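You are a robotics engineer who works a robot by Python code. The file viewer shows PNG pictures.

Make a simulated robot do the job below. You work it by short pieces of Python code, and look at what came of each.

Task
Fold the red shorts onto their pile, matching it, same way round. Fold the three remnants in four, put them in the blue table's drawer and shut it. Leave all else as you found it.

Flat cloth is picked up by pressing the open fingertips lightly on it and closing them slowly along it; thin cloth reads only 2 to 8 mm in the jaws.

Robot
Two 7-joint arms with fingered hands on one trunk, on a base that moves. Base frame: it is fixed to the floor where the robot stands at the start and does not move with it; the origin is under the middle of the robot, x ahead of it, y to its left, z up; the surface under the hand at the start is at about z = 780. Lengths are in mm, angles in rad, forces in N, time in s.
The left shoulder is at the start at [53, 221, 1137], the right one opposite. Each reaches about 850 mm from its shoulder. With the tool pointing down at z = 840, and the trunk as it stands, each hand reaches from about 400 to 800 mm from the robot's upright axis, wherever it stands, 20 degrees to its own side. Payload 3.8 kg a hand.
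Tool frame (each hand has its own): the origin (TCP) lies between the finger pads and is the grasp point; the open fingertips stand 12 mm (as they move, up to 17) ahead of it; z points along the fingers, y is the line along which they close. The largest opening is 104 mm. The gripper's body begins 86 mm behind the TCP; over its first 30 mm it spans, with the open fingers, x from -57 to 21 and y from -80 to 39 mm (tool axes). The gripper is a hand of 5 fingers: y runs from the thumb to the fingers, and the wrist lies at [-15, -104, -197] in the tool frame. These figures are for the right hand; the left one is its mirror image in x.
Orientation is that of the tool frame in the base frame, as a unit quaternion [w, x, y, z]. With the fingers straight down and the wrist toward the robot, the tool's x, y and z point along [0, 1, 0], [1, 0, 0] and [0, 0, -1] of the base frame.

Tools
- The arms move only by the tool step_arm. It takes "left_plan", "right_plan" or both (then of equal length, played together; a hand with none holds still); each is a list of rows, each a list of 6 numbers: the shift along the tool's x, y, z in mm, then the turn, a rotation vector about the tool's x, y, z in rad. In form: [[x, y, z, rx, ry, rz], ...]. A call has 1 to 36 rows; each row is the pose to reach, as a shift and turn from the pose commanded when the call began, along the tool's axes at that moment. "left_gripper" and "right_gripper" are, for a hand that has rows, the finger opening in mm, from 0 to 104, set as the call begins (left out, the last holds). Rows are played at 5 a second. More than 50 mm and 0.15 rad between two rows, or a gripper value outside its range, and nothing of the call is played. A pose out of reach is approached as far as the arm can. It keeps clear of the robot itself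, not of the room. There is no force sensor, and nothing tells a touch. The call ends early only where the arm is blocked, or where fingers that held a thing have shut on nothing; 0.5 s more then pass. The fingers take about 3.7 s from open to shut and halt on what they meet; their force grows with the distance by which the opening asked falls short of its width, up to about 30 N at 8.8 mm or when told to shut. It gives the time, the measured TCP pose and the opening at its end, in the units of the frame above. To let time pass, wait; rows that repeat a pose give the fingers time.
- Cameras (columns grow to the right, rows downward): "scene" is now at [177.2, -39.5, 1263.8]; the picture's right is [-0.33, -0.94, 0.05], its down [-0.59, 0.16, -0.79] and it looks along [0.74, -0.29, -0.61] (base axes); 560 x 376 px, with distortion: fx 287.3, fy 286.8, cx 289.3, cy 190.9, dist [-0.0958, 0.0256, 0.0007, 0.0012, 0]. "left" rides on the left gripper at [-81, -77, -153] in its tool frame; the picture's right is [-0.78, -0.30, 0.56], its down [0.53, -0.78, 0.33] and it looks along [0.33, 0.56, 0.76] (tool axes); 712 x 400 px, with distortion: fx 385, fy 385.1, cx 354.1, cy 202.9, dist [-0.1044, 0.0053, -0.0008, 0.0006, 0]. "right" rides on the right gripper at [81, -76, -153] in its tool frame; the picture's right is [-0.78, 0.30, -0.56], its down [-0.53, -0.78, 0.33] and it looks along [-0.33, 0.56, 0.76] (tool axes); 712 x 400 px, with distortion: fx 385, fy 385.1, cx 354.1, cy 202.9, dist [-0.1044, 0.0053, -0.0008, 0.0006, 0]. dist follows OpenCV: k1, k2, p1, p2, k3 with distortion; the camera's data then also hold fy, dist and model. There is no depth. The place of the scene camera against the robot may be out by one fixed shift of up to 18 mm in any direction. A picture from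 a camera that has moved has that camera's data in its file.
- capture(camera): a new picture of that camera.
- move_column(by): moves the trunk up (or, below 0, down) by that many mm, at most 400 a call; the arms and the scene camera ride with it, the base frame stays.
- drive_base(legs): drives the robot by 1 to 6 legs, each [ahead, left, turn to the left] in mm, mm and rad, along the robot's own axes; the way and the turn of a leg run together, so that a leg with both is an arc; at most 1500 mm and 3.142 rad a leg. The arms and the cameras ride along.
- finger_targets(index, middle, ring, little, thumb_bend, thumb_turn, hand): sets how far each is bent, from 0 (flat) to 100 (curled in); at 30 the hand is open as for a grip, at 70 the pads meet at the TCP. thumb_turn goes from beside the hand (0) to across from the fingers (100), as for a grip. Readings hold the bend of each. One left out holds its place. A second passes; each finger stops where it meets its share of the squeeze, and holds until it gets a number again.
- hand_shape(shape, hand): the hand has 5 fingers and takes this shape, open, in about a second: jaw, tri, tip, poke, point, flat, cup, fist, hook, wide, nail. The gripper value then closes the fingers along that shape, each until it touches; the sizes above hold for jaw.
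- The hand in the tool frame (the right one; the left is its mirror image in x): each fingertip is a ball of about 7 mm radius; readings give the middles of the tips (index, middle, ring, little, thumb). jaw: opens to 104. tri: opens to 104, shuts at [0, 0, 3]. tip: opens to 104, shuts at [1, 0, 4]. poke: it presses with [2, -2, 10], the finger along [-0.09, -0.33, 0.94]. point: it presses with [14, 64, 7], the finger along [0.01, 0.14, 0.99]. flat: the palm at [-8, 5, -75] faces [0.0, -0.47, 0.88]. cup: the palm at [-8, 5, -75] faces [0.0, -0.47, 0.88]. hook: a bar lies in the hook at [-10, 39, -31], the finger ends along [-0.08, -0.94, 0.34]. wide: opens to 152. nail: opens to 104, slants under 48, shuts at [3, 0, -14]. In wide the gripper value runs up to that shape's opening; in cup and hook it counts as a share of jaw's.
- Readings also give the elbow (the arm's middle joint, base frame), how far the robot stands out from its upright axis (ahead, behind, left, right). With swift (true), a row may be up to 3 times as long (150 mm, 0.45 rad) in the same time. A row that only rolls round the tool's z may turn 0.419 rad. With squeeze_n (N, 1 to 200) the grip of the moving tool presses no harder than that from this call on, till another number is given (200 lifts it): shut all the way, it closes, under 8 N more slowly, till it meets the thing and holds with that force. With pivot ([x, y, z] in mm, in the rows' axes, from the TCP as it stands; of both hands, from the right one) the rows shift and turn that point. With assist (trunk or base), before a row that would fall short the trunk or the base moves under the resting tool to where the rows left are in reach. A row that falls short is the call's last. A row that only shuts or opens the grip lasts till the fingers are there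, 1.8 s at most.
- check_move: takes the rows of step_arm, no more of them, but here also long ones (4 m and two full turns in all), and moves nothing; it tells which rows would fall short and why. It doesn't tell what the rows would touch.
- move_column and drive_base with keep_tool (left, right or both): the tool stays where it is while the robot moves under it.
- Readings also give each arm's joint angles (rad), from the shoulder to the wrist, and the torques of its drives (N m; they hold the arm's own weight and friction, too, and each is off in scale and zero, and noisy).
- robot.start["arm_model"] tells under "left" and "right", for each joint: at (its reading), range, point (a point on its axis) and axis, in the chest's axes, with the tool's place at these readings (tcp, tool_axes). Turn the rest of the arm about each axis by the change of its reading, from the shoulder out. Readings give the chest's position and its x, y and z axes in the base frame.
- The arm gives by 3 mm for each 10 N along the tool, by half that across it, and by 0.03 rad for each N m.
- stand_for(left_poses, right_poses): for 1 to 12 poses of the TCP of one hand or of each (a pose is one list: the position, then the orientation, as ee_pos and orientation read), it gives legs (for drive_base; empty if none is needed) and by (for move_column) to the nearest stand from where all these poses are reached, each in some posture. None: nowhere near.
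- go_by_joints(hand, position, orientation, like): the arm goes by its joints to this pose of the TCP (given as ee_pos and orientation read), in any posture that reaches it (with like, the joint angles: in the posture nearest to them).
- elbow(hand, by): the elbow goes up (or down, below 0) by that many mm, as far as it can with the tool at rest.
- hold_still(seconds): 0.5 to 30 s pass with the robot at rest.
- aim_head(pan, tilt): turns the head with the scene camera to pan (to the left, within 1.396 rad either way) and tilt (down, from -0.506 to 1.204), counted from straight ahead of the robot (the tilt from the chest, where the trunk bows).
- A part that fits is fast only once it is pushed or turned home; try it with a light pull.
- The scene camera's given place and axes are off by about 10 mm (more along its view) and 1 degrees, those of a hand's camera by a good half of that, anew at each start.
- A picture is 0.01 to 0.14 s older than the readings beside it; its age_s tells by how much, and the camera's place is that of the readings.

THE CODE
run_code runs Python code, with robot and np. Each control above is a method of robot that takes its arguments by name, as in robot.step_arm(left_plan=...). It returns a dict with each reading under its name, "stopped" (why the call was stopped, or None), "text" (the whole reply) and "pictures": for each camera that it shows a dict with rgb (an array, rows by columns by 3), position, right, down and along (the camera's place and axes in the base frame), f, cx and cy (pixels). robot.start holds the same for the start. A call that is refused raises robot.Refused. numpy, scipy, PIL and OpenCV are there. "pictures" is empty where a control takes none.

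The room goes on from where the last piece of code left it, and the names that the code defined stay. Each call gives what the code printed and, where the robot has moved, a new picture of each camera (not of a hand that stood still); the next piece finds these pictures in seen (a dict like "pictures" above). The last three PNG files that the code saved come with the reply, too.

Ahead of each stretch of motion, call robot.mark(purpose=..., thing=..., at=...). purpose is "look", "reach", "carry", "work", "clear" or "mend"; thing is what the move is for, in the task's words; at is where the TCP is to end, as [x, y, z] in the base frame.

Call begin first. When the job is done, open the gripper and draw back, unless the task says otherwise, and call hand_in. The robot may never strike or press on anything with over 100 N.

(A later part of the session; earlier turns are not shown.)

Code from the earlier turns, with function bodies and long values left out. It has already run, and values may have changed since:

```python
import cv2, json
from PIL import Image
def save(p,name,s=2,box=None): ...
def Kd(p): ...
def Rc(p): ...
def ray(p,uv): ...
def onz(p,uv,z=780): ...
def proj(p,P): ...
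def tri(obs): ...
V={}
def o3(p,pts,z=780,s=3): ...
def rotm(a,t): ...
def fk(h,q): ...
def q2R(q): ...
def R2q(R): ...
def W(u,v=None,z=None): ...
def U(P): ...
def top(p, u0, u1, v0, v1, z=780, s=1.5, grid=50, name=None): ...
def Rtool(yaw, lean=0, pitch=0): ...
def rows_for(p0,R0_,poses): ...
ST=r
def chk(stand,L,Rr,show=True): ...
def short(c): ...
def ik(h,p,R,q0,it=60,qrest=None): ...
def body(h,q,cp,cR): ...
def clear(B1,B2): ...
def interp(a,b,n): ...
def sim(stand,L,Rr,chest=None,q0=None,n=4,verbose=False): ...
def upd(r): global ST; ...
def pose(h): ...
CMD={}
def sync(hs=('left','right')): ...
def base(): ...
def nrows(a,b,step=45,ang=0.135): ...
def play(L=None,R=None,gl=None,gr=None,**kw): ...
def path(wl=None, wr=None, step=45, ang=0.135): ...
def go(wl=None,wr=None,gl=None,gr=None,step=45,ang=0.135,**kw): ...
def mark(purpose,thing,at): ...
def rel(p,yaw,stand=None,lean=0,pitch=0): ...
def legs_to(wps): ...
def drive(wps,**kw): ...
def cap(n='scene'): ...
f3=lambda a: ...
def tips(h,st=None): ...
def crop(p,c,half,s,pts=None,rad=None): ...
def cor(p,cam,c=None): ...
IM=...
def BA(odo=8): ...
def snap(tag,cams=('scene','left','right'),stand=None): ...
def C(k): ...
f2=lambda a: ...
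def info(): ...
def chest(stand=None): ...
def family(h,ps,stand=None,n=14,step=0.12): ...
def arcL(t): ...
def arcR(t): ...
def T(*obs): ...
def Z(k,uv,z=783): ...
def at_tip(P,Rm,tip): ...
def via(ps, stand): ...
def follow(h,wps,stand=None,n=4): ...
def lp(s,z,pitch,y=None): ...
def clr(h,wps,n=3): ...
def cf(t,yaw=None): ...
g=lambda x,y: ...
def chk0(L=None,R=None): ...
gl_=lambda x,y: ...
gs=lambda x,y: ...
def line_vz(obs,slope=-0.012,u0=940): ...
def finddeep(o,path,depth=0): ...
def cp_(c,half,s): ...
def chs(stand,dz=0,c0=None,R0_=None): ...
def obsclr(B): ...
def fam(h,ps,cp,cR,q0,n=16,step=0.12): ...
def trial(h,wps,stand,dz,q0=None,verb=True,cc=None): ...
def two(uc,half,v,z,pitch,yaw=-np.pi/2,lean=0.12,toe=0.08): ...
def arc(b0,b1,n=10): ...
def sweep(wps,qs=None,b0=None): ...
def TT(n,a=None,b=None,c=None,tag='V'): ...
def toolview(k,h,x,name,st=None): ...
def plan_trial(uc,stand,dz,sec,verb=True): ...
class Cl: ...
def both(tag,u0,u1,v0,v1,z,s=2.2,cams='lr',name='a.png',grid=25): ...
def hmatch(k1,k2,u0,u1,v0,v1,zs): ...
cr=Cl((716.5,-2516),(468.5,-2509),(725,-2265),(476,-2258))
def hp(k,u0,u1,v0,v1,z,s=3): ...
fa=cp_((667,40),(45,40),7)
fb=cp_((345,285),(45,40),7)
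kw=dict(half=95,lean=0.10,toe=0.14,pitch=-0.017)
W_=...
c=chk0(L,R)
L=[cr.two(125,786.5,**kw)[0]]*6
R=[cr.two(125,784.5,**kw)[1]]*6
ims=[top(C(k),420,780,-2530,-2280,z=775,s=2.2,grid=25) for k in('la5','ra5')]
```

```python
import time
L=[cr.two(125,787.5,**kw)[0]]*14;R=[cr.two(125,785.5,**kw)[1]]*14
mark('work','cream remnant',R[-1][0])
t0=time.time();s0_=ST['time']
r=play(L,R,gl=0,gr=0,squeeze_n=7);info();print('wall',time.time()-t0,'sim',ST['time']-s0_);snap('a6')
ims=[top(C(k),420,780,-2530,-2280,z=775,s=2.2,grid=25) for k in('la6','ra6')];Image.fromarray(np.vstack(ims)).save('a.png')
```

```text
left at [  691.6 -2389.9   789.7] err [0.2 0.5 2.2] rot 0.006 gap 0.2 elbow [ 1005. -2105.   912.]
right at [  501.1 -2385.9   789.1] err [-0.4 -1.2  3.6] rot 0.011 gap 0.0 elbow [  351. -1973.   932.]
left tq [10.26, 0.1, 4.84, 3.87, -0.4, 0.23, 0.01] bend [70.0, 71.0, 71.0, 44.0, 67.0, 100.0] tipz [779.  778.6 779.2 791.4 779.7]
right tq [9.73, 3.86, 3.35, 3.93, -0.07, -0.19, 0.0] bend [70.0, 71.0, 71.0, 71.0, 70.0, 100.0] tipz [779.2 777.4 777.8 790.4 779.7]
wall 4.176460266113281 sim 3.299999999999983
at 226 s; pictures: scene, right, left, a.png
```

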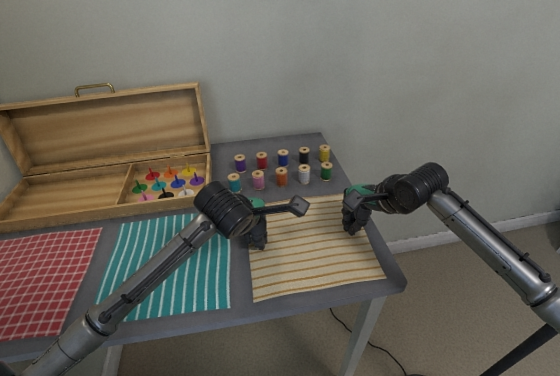

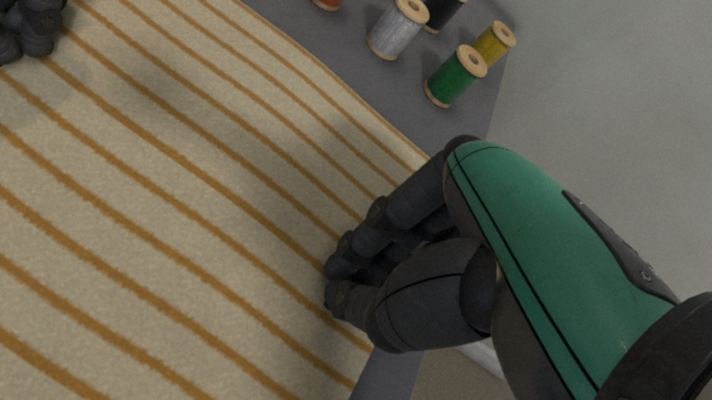

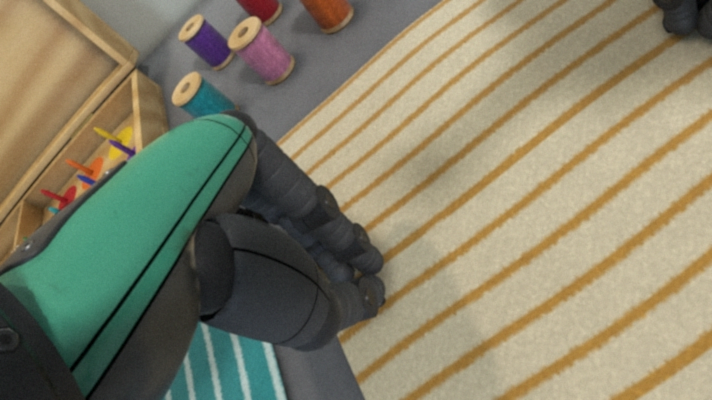

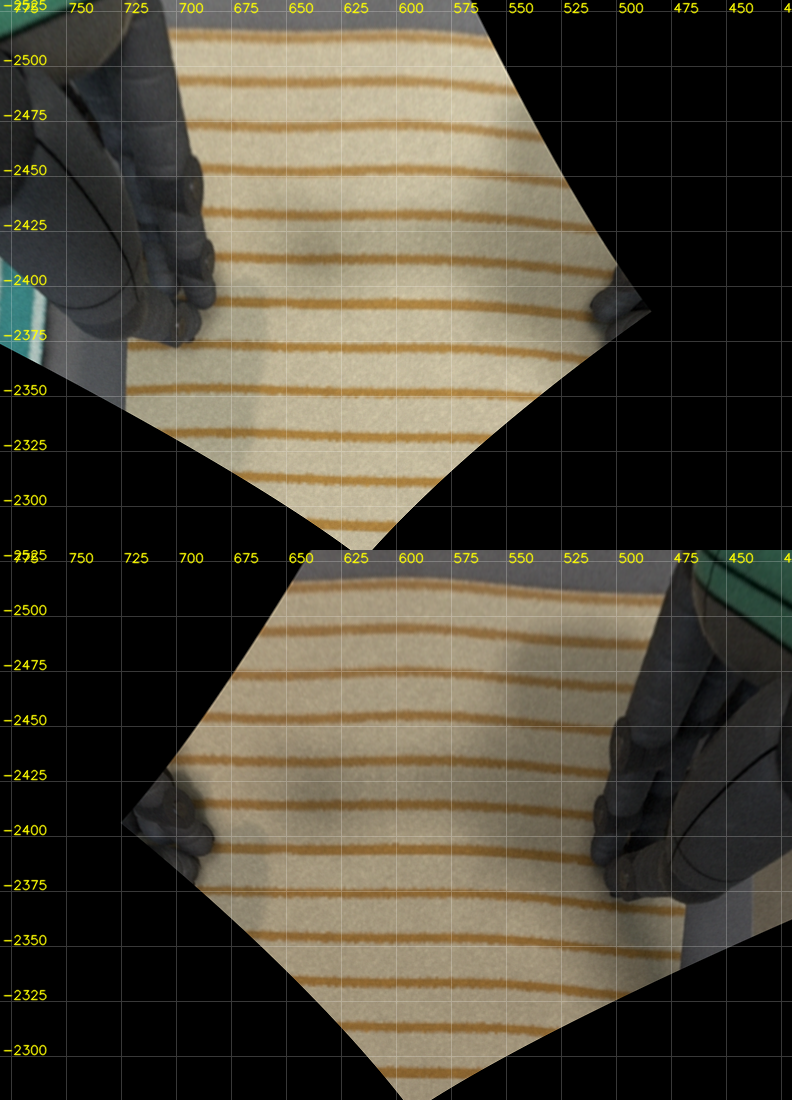

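```python
W_=[cr.two(125,z_,**kw) for z_ in(795,805,818)]
mark('work','cream remnant',W_[-1][1][0])
t0=time.time();s0_=ST['time']
r=play([w[0] for w in W_],[w[1] for w in W_],squeeze_n=200);info();print('wall',time.time()-t0,'sim',ST['time']-s0_);snap('a7')
```

```text
left at [  692.  -2390.4   816.9] err [ 0.6  0.  -1.1] rot 0.007 gap 0.0 elbow [ 1004. -2112.   917.]
right at [  500.8 -2384.4   817.2] err [-0.7  0.3 -0.8] rot 0.002 gap 0.0 elbow [  346. -1978.   939.]
left tq [13.25, -0.8, 6.29, 5.35, -0.62, 0.46, 0.01] bend [71.0, 72.0, 71.0, 45.0, 74.0, 100.0] tipz [806.7 805.7 806.8 818.7 810.2]
right tq [14.06, 2.41, 5.48, 5.14, -0.15, 0.77, -0.02] bend [70.0, 71.0, 71.0, 71.0, 69.0, 100.0] tipz [806.1 806.1 805.8 818.3 807.7]
wall 1.467932939529419 sim 1.0999999999999943
at 227 s; pictures: scene, right, left
```

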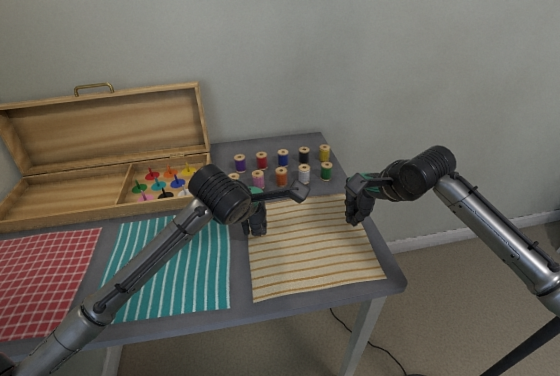

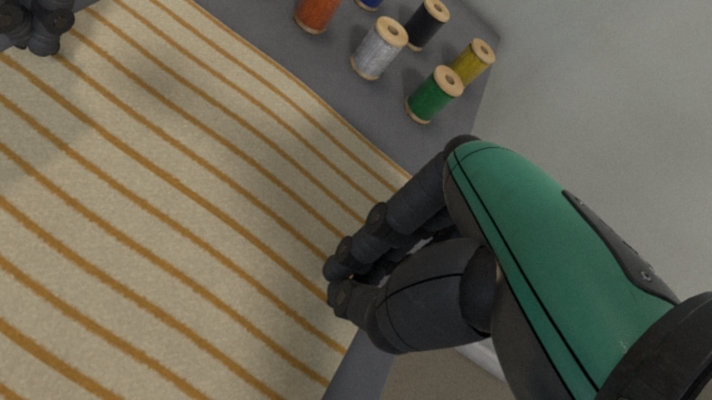

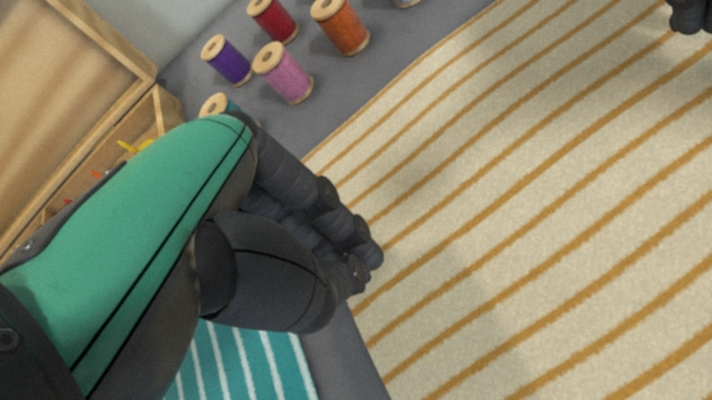

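```python
def sheet(keys,cols=3,s=0.66,name='a.png'):
    ims=[]
    for k in keys:
        im=np.ascontiguousarray(IM[k][0]['rgb']);im=cv2.resize(im,(int(712*s),int(400*s)),interpolation=cv2.INTER_AREA);cv2.putText(im,k+' z=%d'%IM[k][0]['position'][2],(5,15),0,0.5,(255,255,0),1);ims.append(im)
    while len(ims)%cols: ims.append(ims[0]*0)
    Image.fromarray(np.vstack([np.hstack(ims[i:i+cols]) for i in range(0,len(ims),cols)])).save(name)
sheet(['le','lf','lg','lh','re','rf','rg','rh'],2,1.0,'a.png')
sheet(['l'+c for c in 'ijklmnopqrst'],3,0.7,'b.png')
sheet(['r'+c for c in 'ijklmnopqrst'],3,0.7,'c.png')
```

```text
at 227 s; pictures: a.png, b.png, c.png
```

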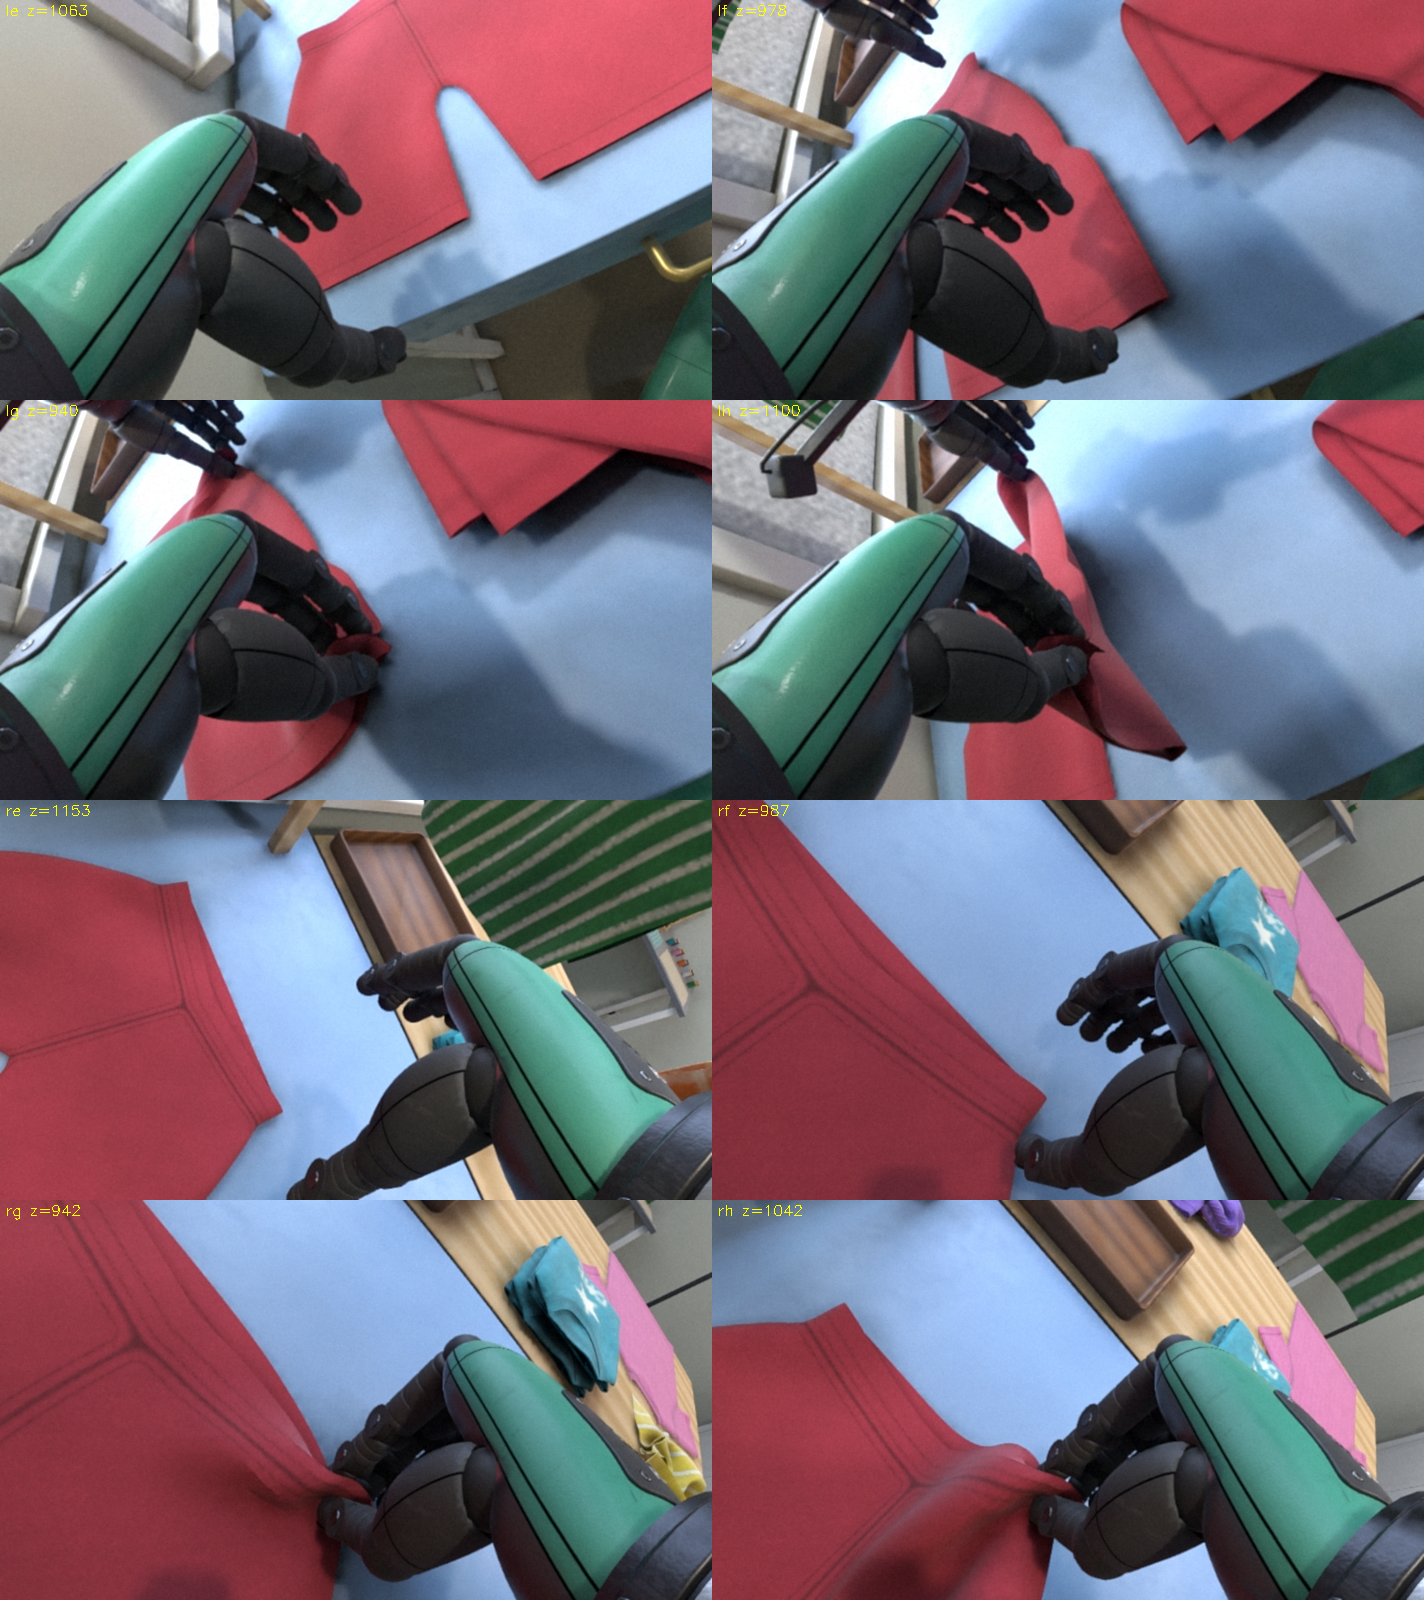

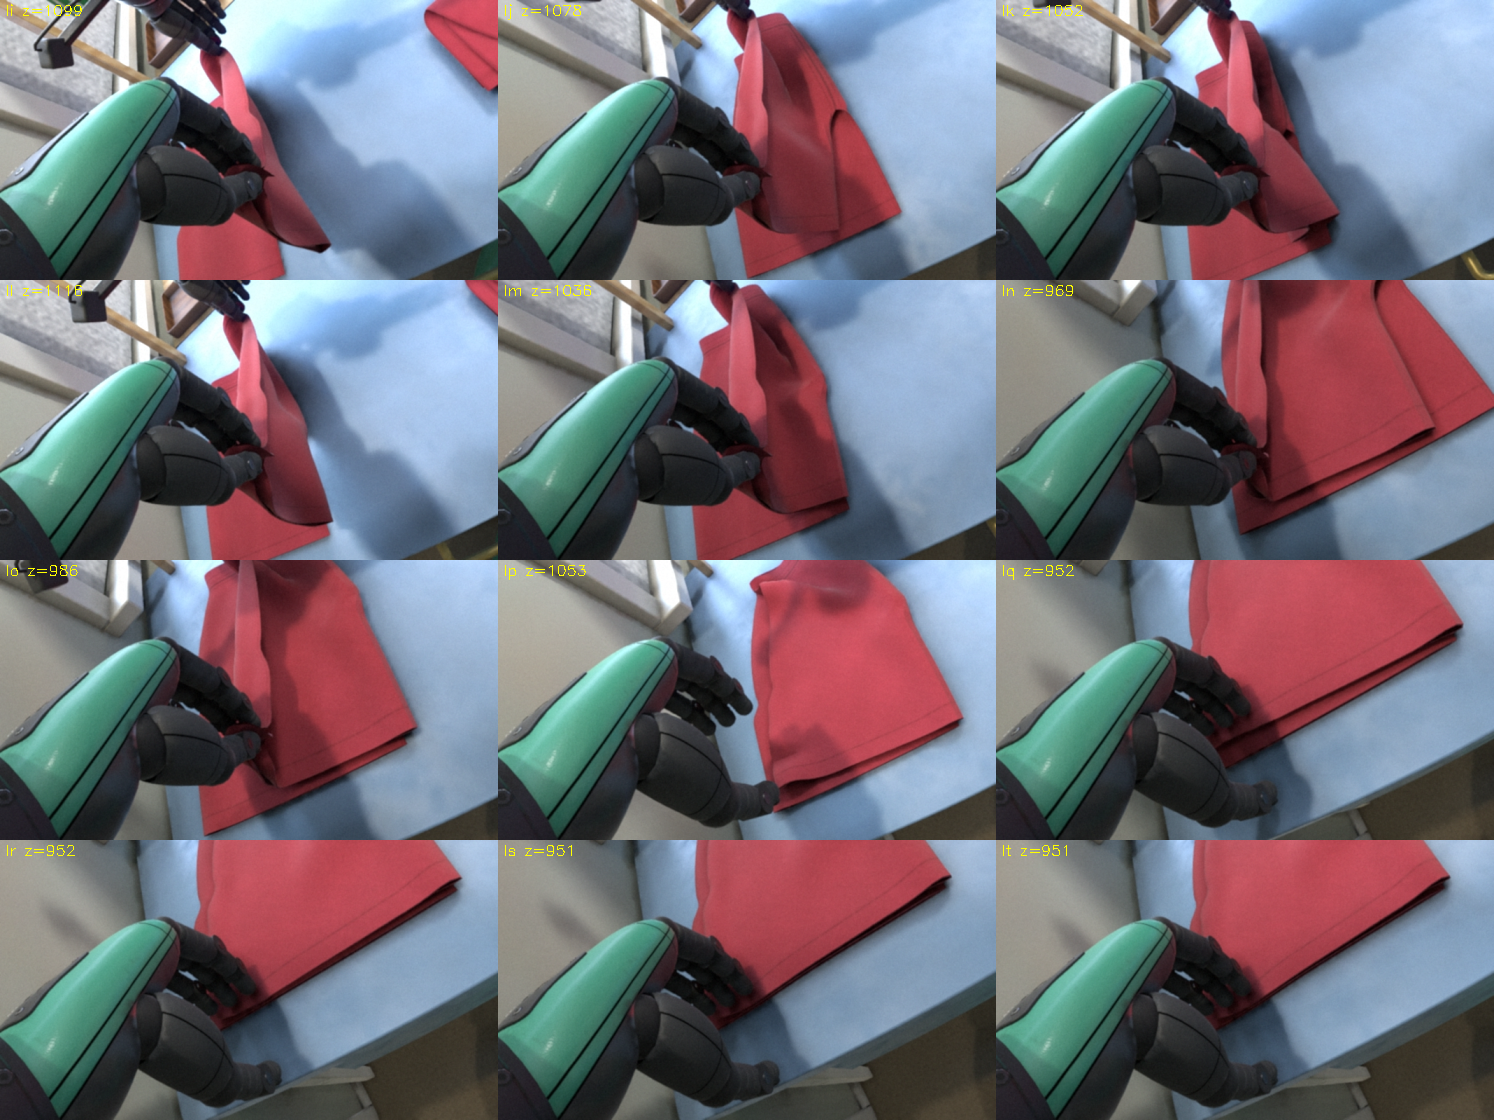

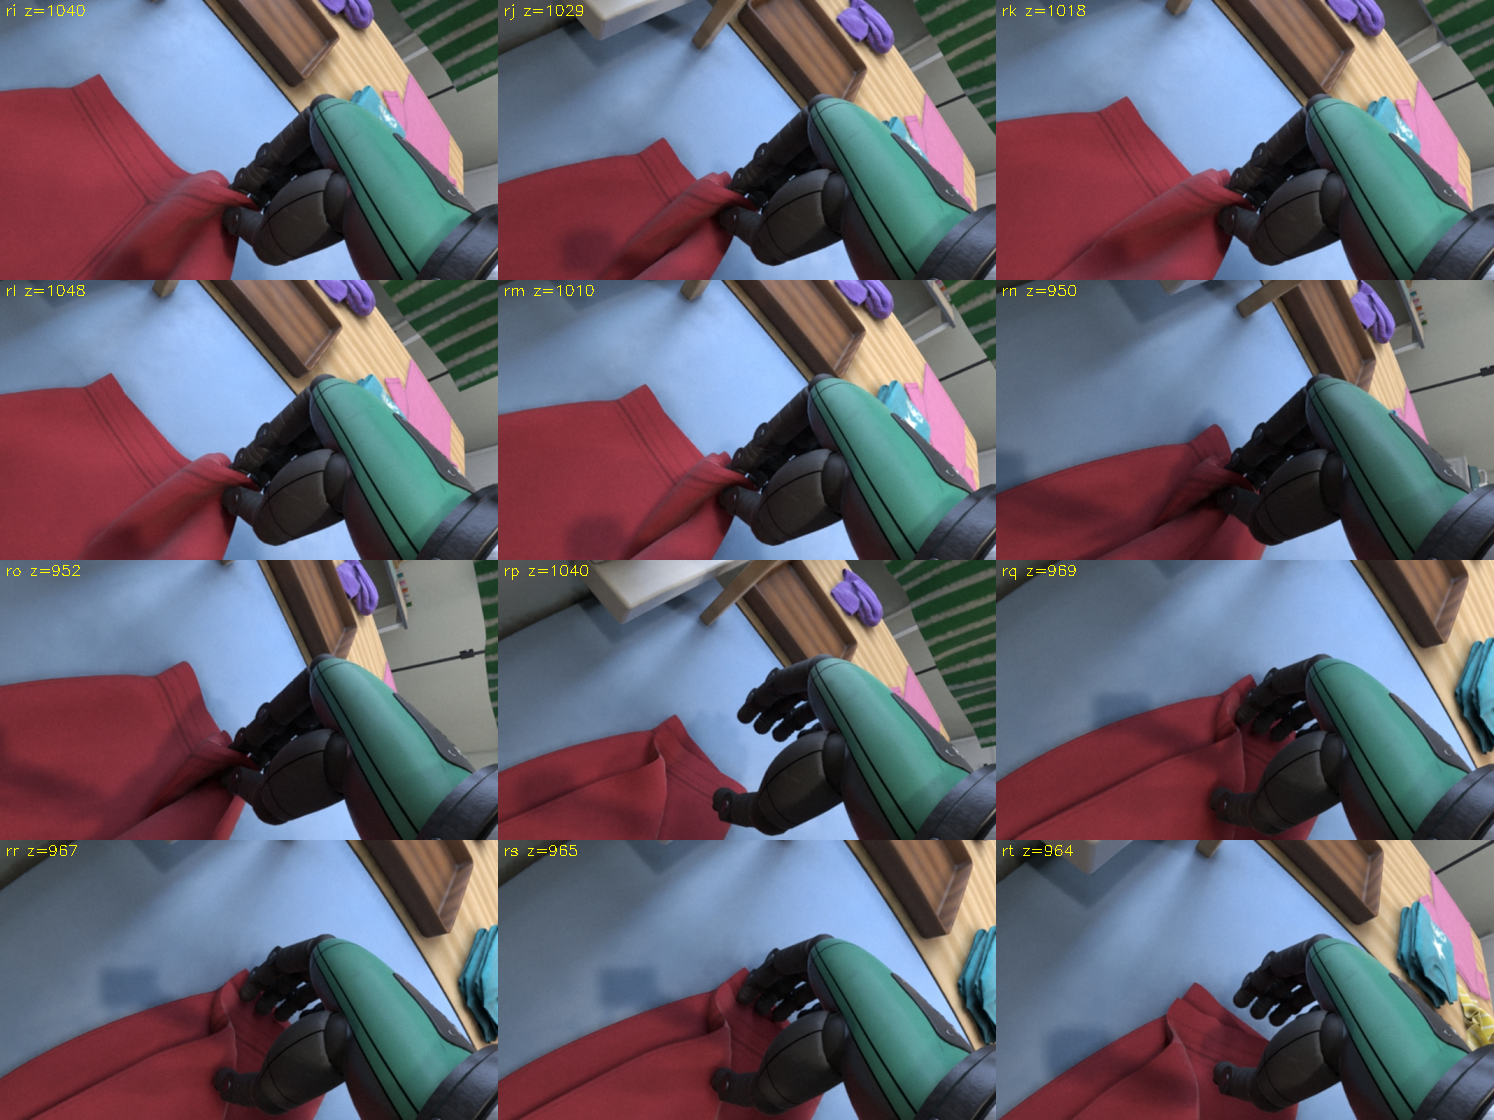

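```python
Image.fromarray(crop(V['b'],(305,135),(90,50),7)).save('a.png')
Image.fromarray(crop(V['b'],(125,205),(90,50),7)).save('b.png')
Image.fromarray(crop(IM['sT'][0],(420,115),(140,75),5)).save('c.png')
```

```text
at 227 s; pictures: a.png, b.png, c.png
```

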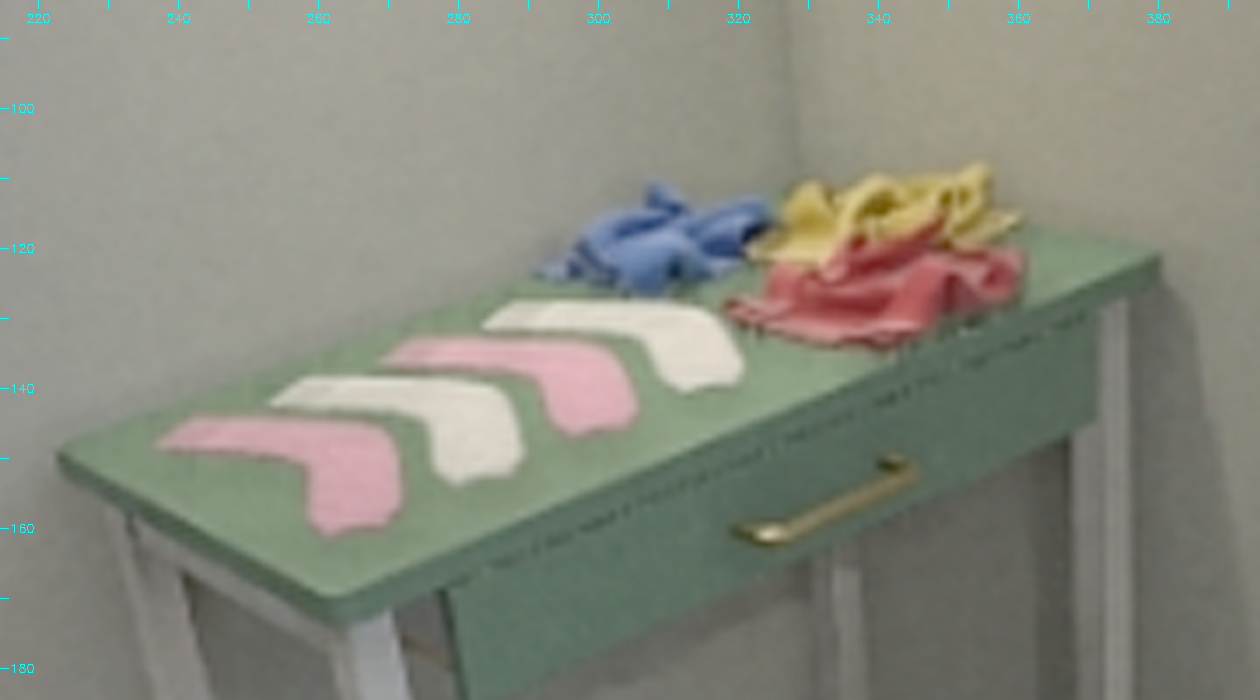

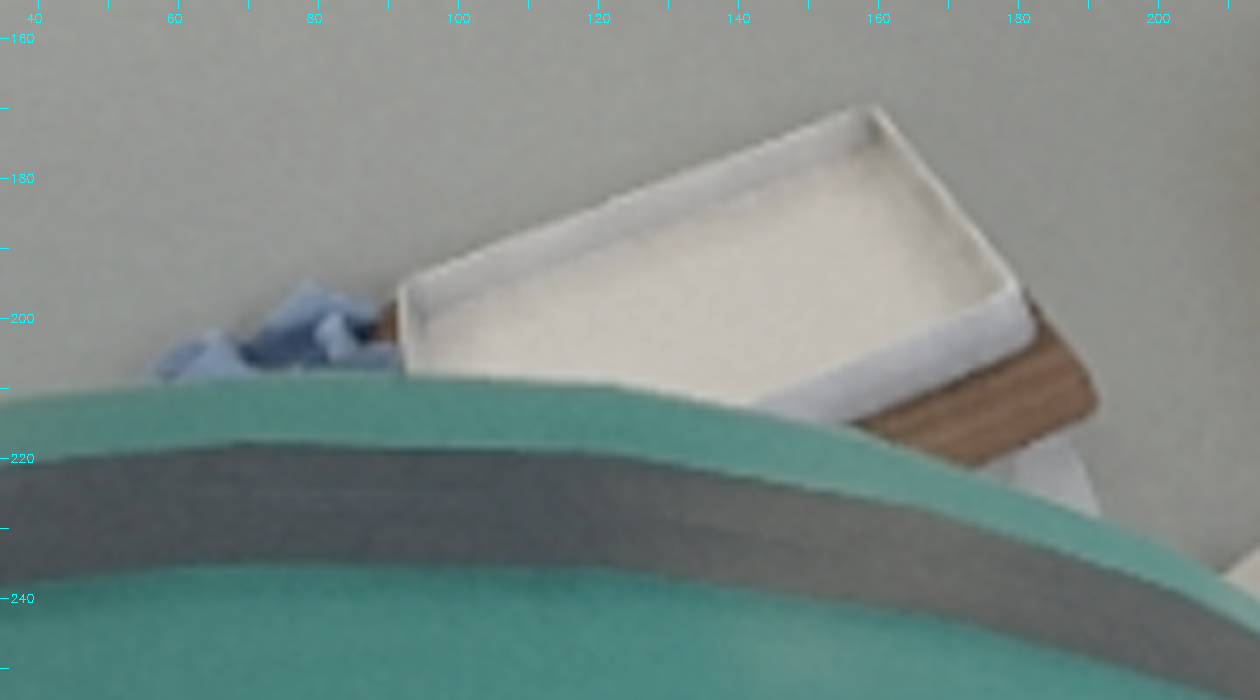

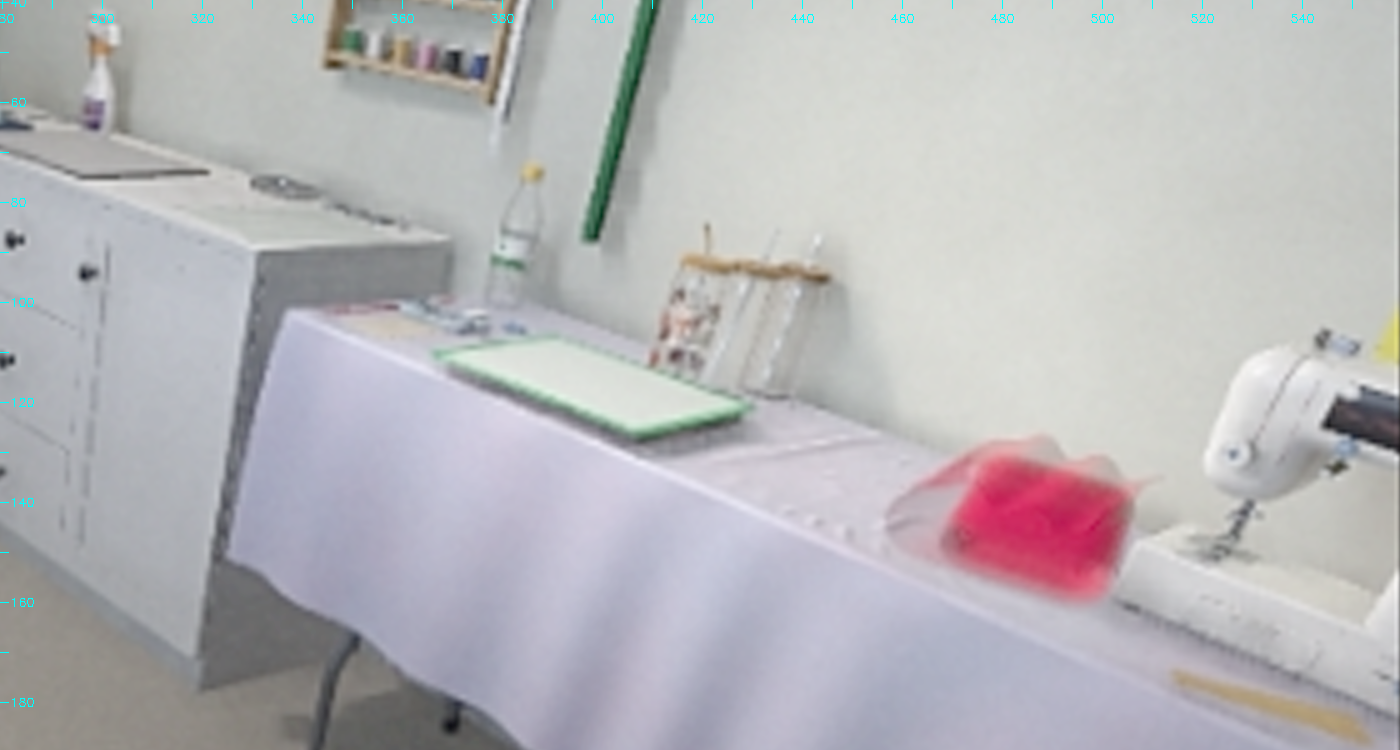

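```python
print(ST['left_fingertips'],ST['left_bend']);print(ST['right_fingertips'],ST['right_bend'])
Image.fromarray(crop(C('sa7'),(300,225),(110,75),6)).save('a.png')
print(IM['lg'][0]['position'],IM['rg'][0]['position'],IM['lZ'][0]['position'],IM['rZ'][0]['position'])
print(ST['text'])
```

```text
[[-5.8, 3.5, 3.8], [11.3, 1.9, 3.2], [26.7, 2.6, 0.6], [42.8, 41.2, -12.4], [1.4, 0.5, -0.4]] [71.0, 72.0, 71.0, 45.0, 74.0, 100.0]
[[5.6, 2.2, 4.7], [-9.9, 2.0, 3.2], [-28.2, 4.4, 1.7], [-41.9, 5.4, -12.2], [-0.2, -6.8, 2.4]] [70.0, 71.0, 71.0, 71.0, 69.0, 100.0]
[795.4 104.4 940.2] [1052.3 -112.7  942. ] [  976.4 -2289.3   950.7] [  879.2 -2300.6   948.6]
time: 227.2
left_ee_pos: [1021.1, -2269.4, 816.9]
left_orientation: [0.006, 0.999, -0.016, -0.048]
left_finger_gap: 0.0
left_shape: jaw
left_bend: [71.0, 72.0, 71.0, 45.0, 74.0, 100.0]
left_fingertips: [[-5.8, 3.5, 3.8], [11.3, 1.9, 3.2], [26.7, 2.6, 0.6], [42.8, 41.2, -12.4], [1.4, 0.5, -0.4]]
left_joint angles: [0.73, 0.391, -0.744, 1.789, 0.271, -1.415, 0.845]
left_joint torques: [13.25, -0.8, 6.29, 5.35, -0.62, 0.46, 0.01]
left_elbow: [1290.9, -1950.0, 917.3]
right_ee_pos: [830.9, -2290.4, 817.2]
right_orientation: [0.003, 0.991, 0.125, 0.05]
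right_finger_gap: 0.0
right_shape: jaw
right_bend: [70.0, 71.0, 71.0, 71.0, 69.0, 100.0]
right_fingertips: [[5.6, 2.2, 4.7], [-9.9, 2.0, 3.2], [-28.2, 4.4, 1.7], [-41.9, 5.4, -12.2], [-0.2, -6.8, 2.4]]
right_joint angles: [0.757, 0.541, -0.621, 1.665, 0.667, -1.194, 0.337]
right_joint torques: [14.06, 2.41, 5.48, 5.14, -0.15, 0.77, -0.02]
right_elbow: [621.0, -1910.1, 939.1]
left joints allow a turn about the tool's z of: [2.618, -1.396]
right joints allow a turn about the tool's z of: [2.443, -1.745]
trunk travel left (down, up): [-217.0, 240.0]
robot x, y, heading: [990.1, -1709.2, -1.628]
stands out: [640.0, 380.0, 390.0, 440.0]
chest position: [989.3, -1723.3, 1143.5]
chest axes: [[-0.0553, -0.9869, -0.1513], [0.9984, -0.0559, 0.0], [-0.0085, -0.151, 0.9885]]
head pan, tilt: [0.0, 0.552]
at 227 s; pictures: a.png
```

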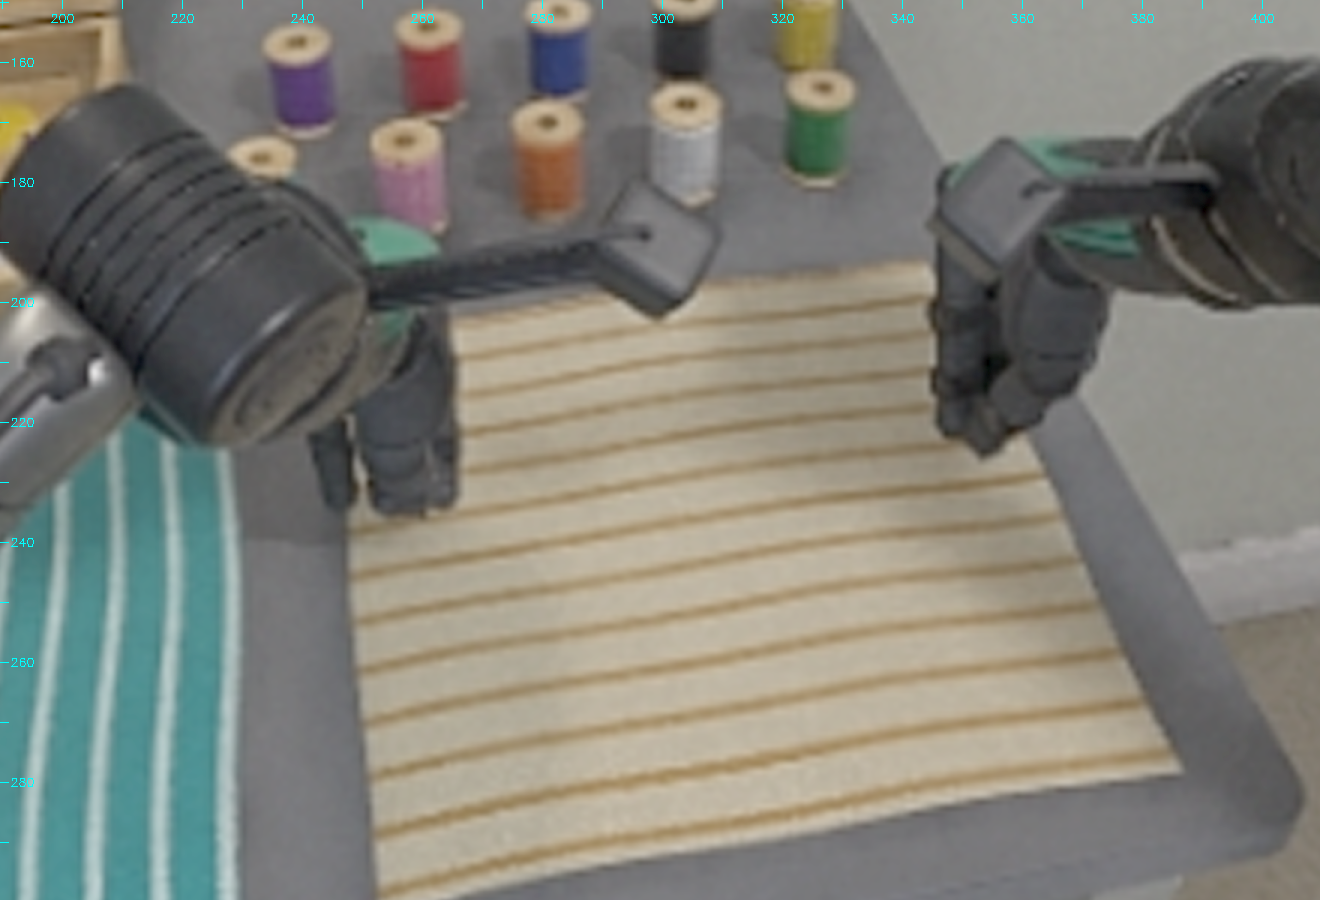

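```python
Rl=Rtool(-np.pi/2-0.15,-0.08,-0.02);Rr=Rtool(-np.pi/2+0.05,0.08,-0.02)
pl=lambda v,z:(np.array([810,v,z+1.5]),Rl);pr=lambda v,z:(np.array([540,v,z]),Rr)
L=interp(CMD['left'],pl(-2378,812),7)+[pl(-2378,805),pl(-2378,798),pl(-2378,794)]
R=interp(CMD['right'],pr(-2372,812),7)+[pr(-2372,805),pr(-2372,798),pr(-2372,794)]
for dv,z in zip(np.arange(3,34,3),np.linspace(792,787,11)): L.append(pl(-2378+dv,z));R.append(pr(-2372+dv,z))
c=chk0(L,R);print(c,len(L));assert c=='OK'
mark('mend','remnants',R[-1][0])
r=play(L,R,gl=60,gr=60);info();snap('a8')
ims=[top(C(k),420,1040,-2560,-2220,z=776,s=1.8,grid=25) for k in('sW','sa8')];Image.fromarray(np.vstack(ims)).save('a.png')
```

```text
OK 21
left at [  810.6 -2345.6   789.7] err [ 0.6 -0.6  1.2] rot 0.003 gap 59.8 elbow [ 1114. -2046.   928.]
right at [  539.7 -2339.1   789. ] err [-0.3 -0.1  2. ] rot 0.005 gap 58.9 elbow [  353. -1947.   916.]
left tq [8.1, 2.07, 4.85, 3.9, -0.09, 0.16, -0.01] bend [47.0, 47.0, 47.0, 48.0, 48.0, 100.0] tipz [779.7 779.3 781.9 790.8 778.8]
right tq [9.23, 3.17, 3.38, 3.92, -0.14, -0.11, -0.08] bend [47.0, 47.0, 47.0, 47.0, 48.0, 100.0] tipz [779.5 777.9 780.2 791.6 777.8]
at 232 s; pictures: scene, right, left, a.png
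```

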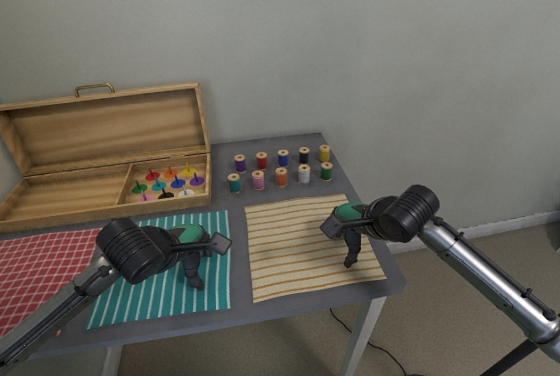

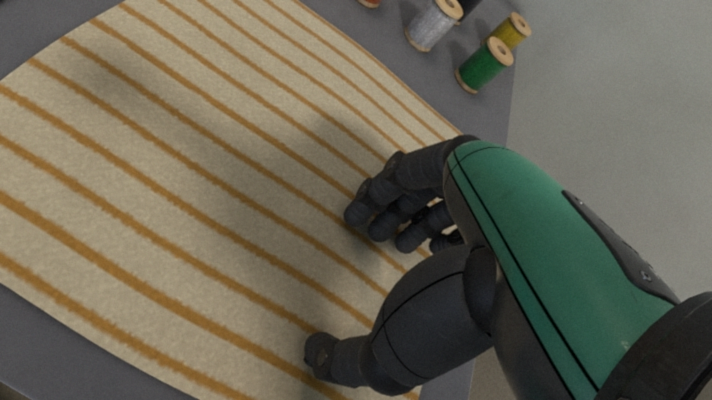

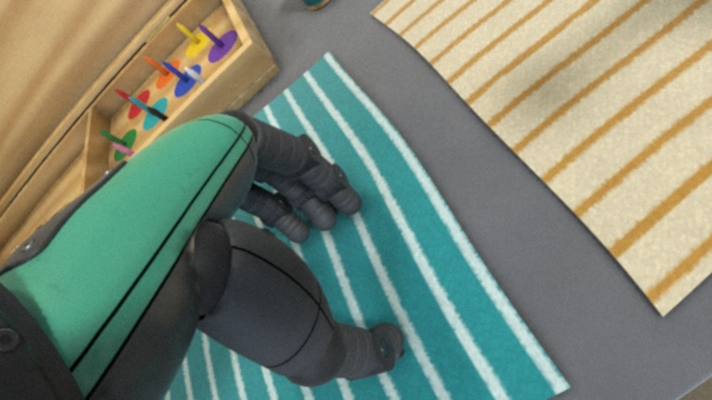

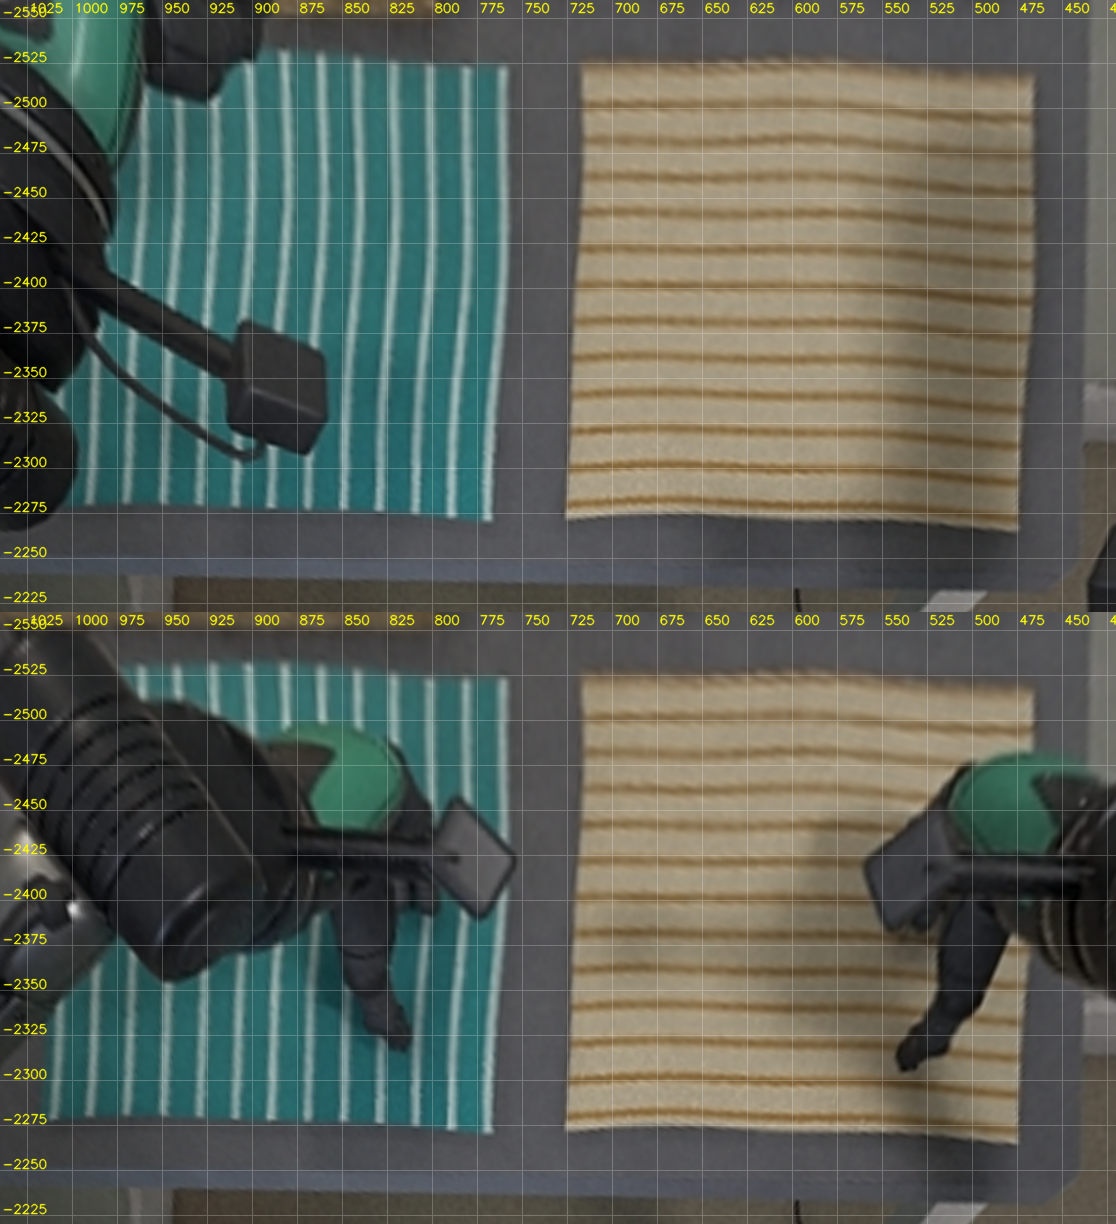

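```python
L=[];R=[]
for dv,z in[(33,784),(34,781),(37,781),(41,781),(45,781),(48,781)]: L.append(pl(-2378+dv,z));R.append(pr(-2372+dv,z))
mark('mend','remnants',R[-1][0])
r=play(L,R);info();snap('a9')
ims=[top(C(k),420,1040,-2560,-2220,z=776,s=1.8,grid=25) for k in('sa9','la9')];Image.fromarray(np.vstack(ims)).save('a.png')
```

```text
left at [  810.3 -2331.2   789.6] err [ 0.3 -1.2  7.1] rot 0.004 gap 63.4 elbow [ 1118. -2038.   928.]
right at [  539.3 -2325.8   789.3] err [-0.7 -1.8  8.3] rot 0.004 gap 62.7 elbow [  348. -1937.   916.]
left tq [3.24, 2.19, 0.66, 1.92, 0.97, -0.5, -0.06] bend [47.0, 47.0, 47.0, 48.0, 45.0, 99.0] tipz [779.5 778.5 781.7 791.4 779.1]
right tq [4.79, 3.94, 0.4, 1.35, 0.17, -1.04, -0.2] bend [47.0, 47.0, 47.0, 47.0, 44.0, 99.0] tipz [779.8 778.2 780.6 791.9 778.5]
at 234 s; pictures: scene, right, left, a.png
```

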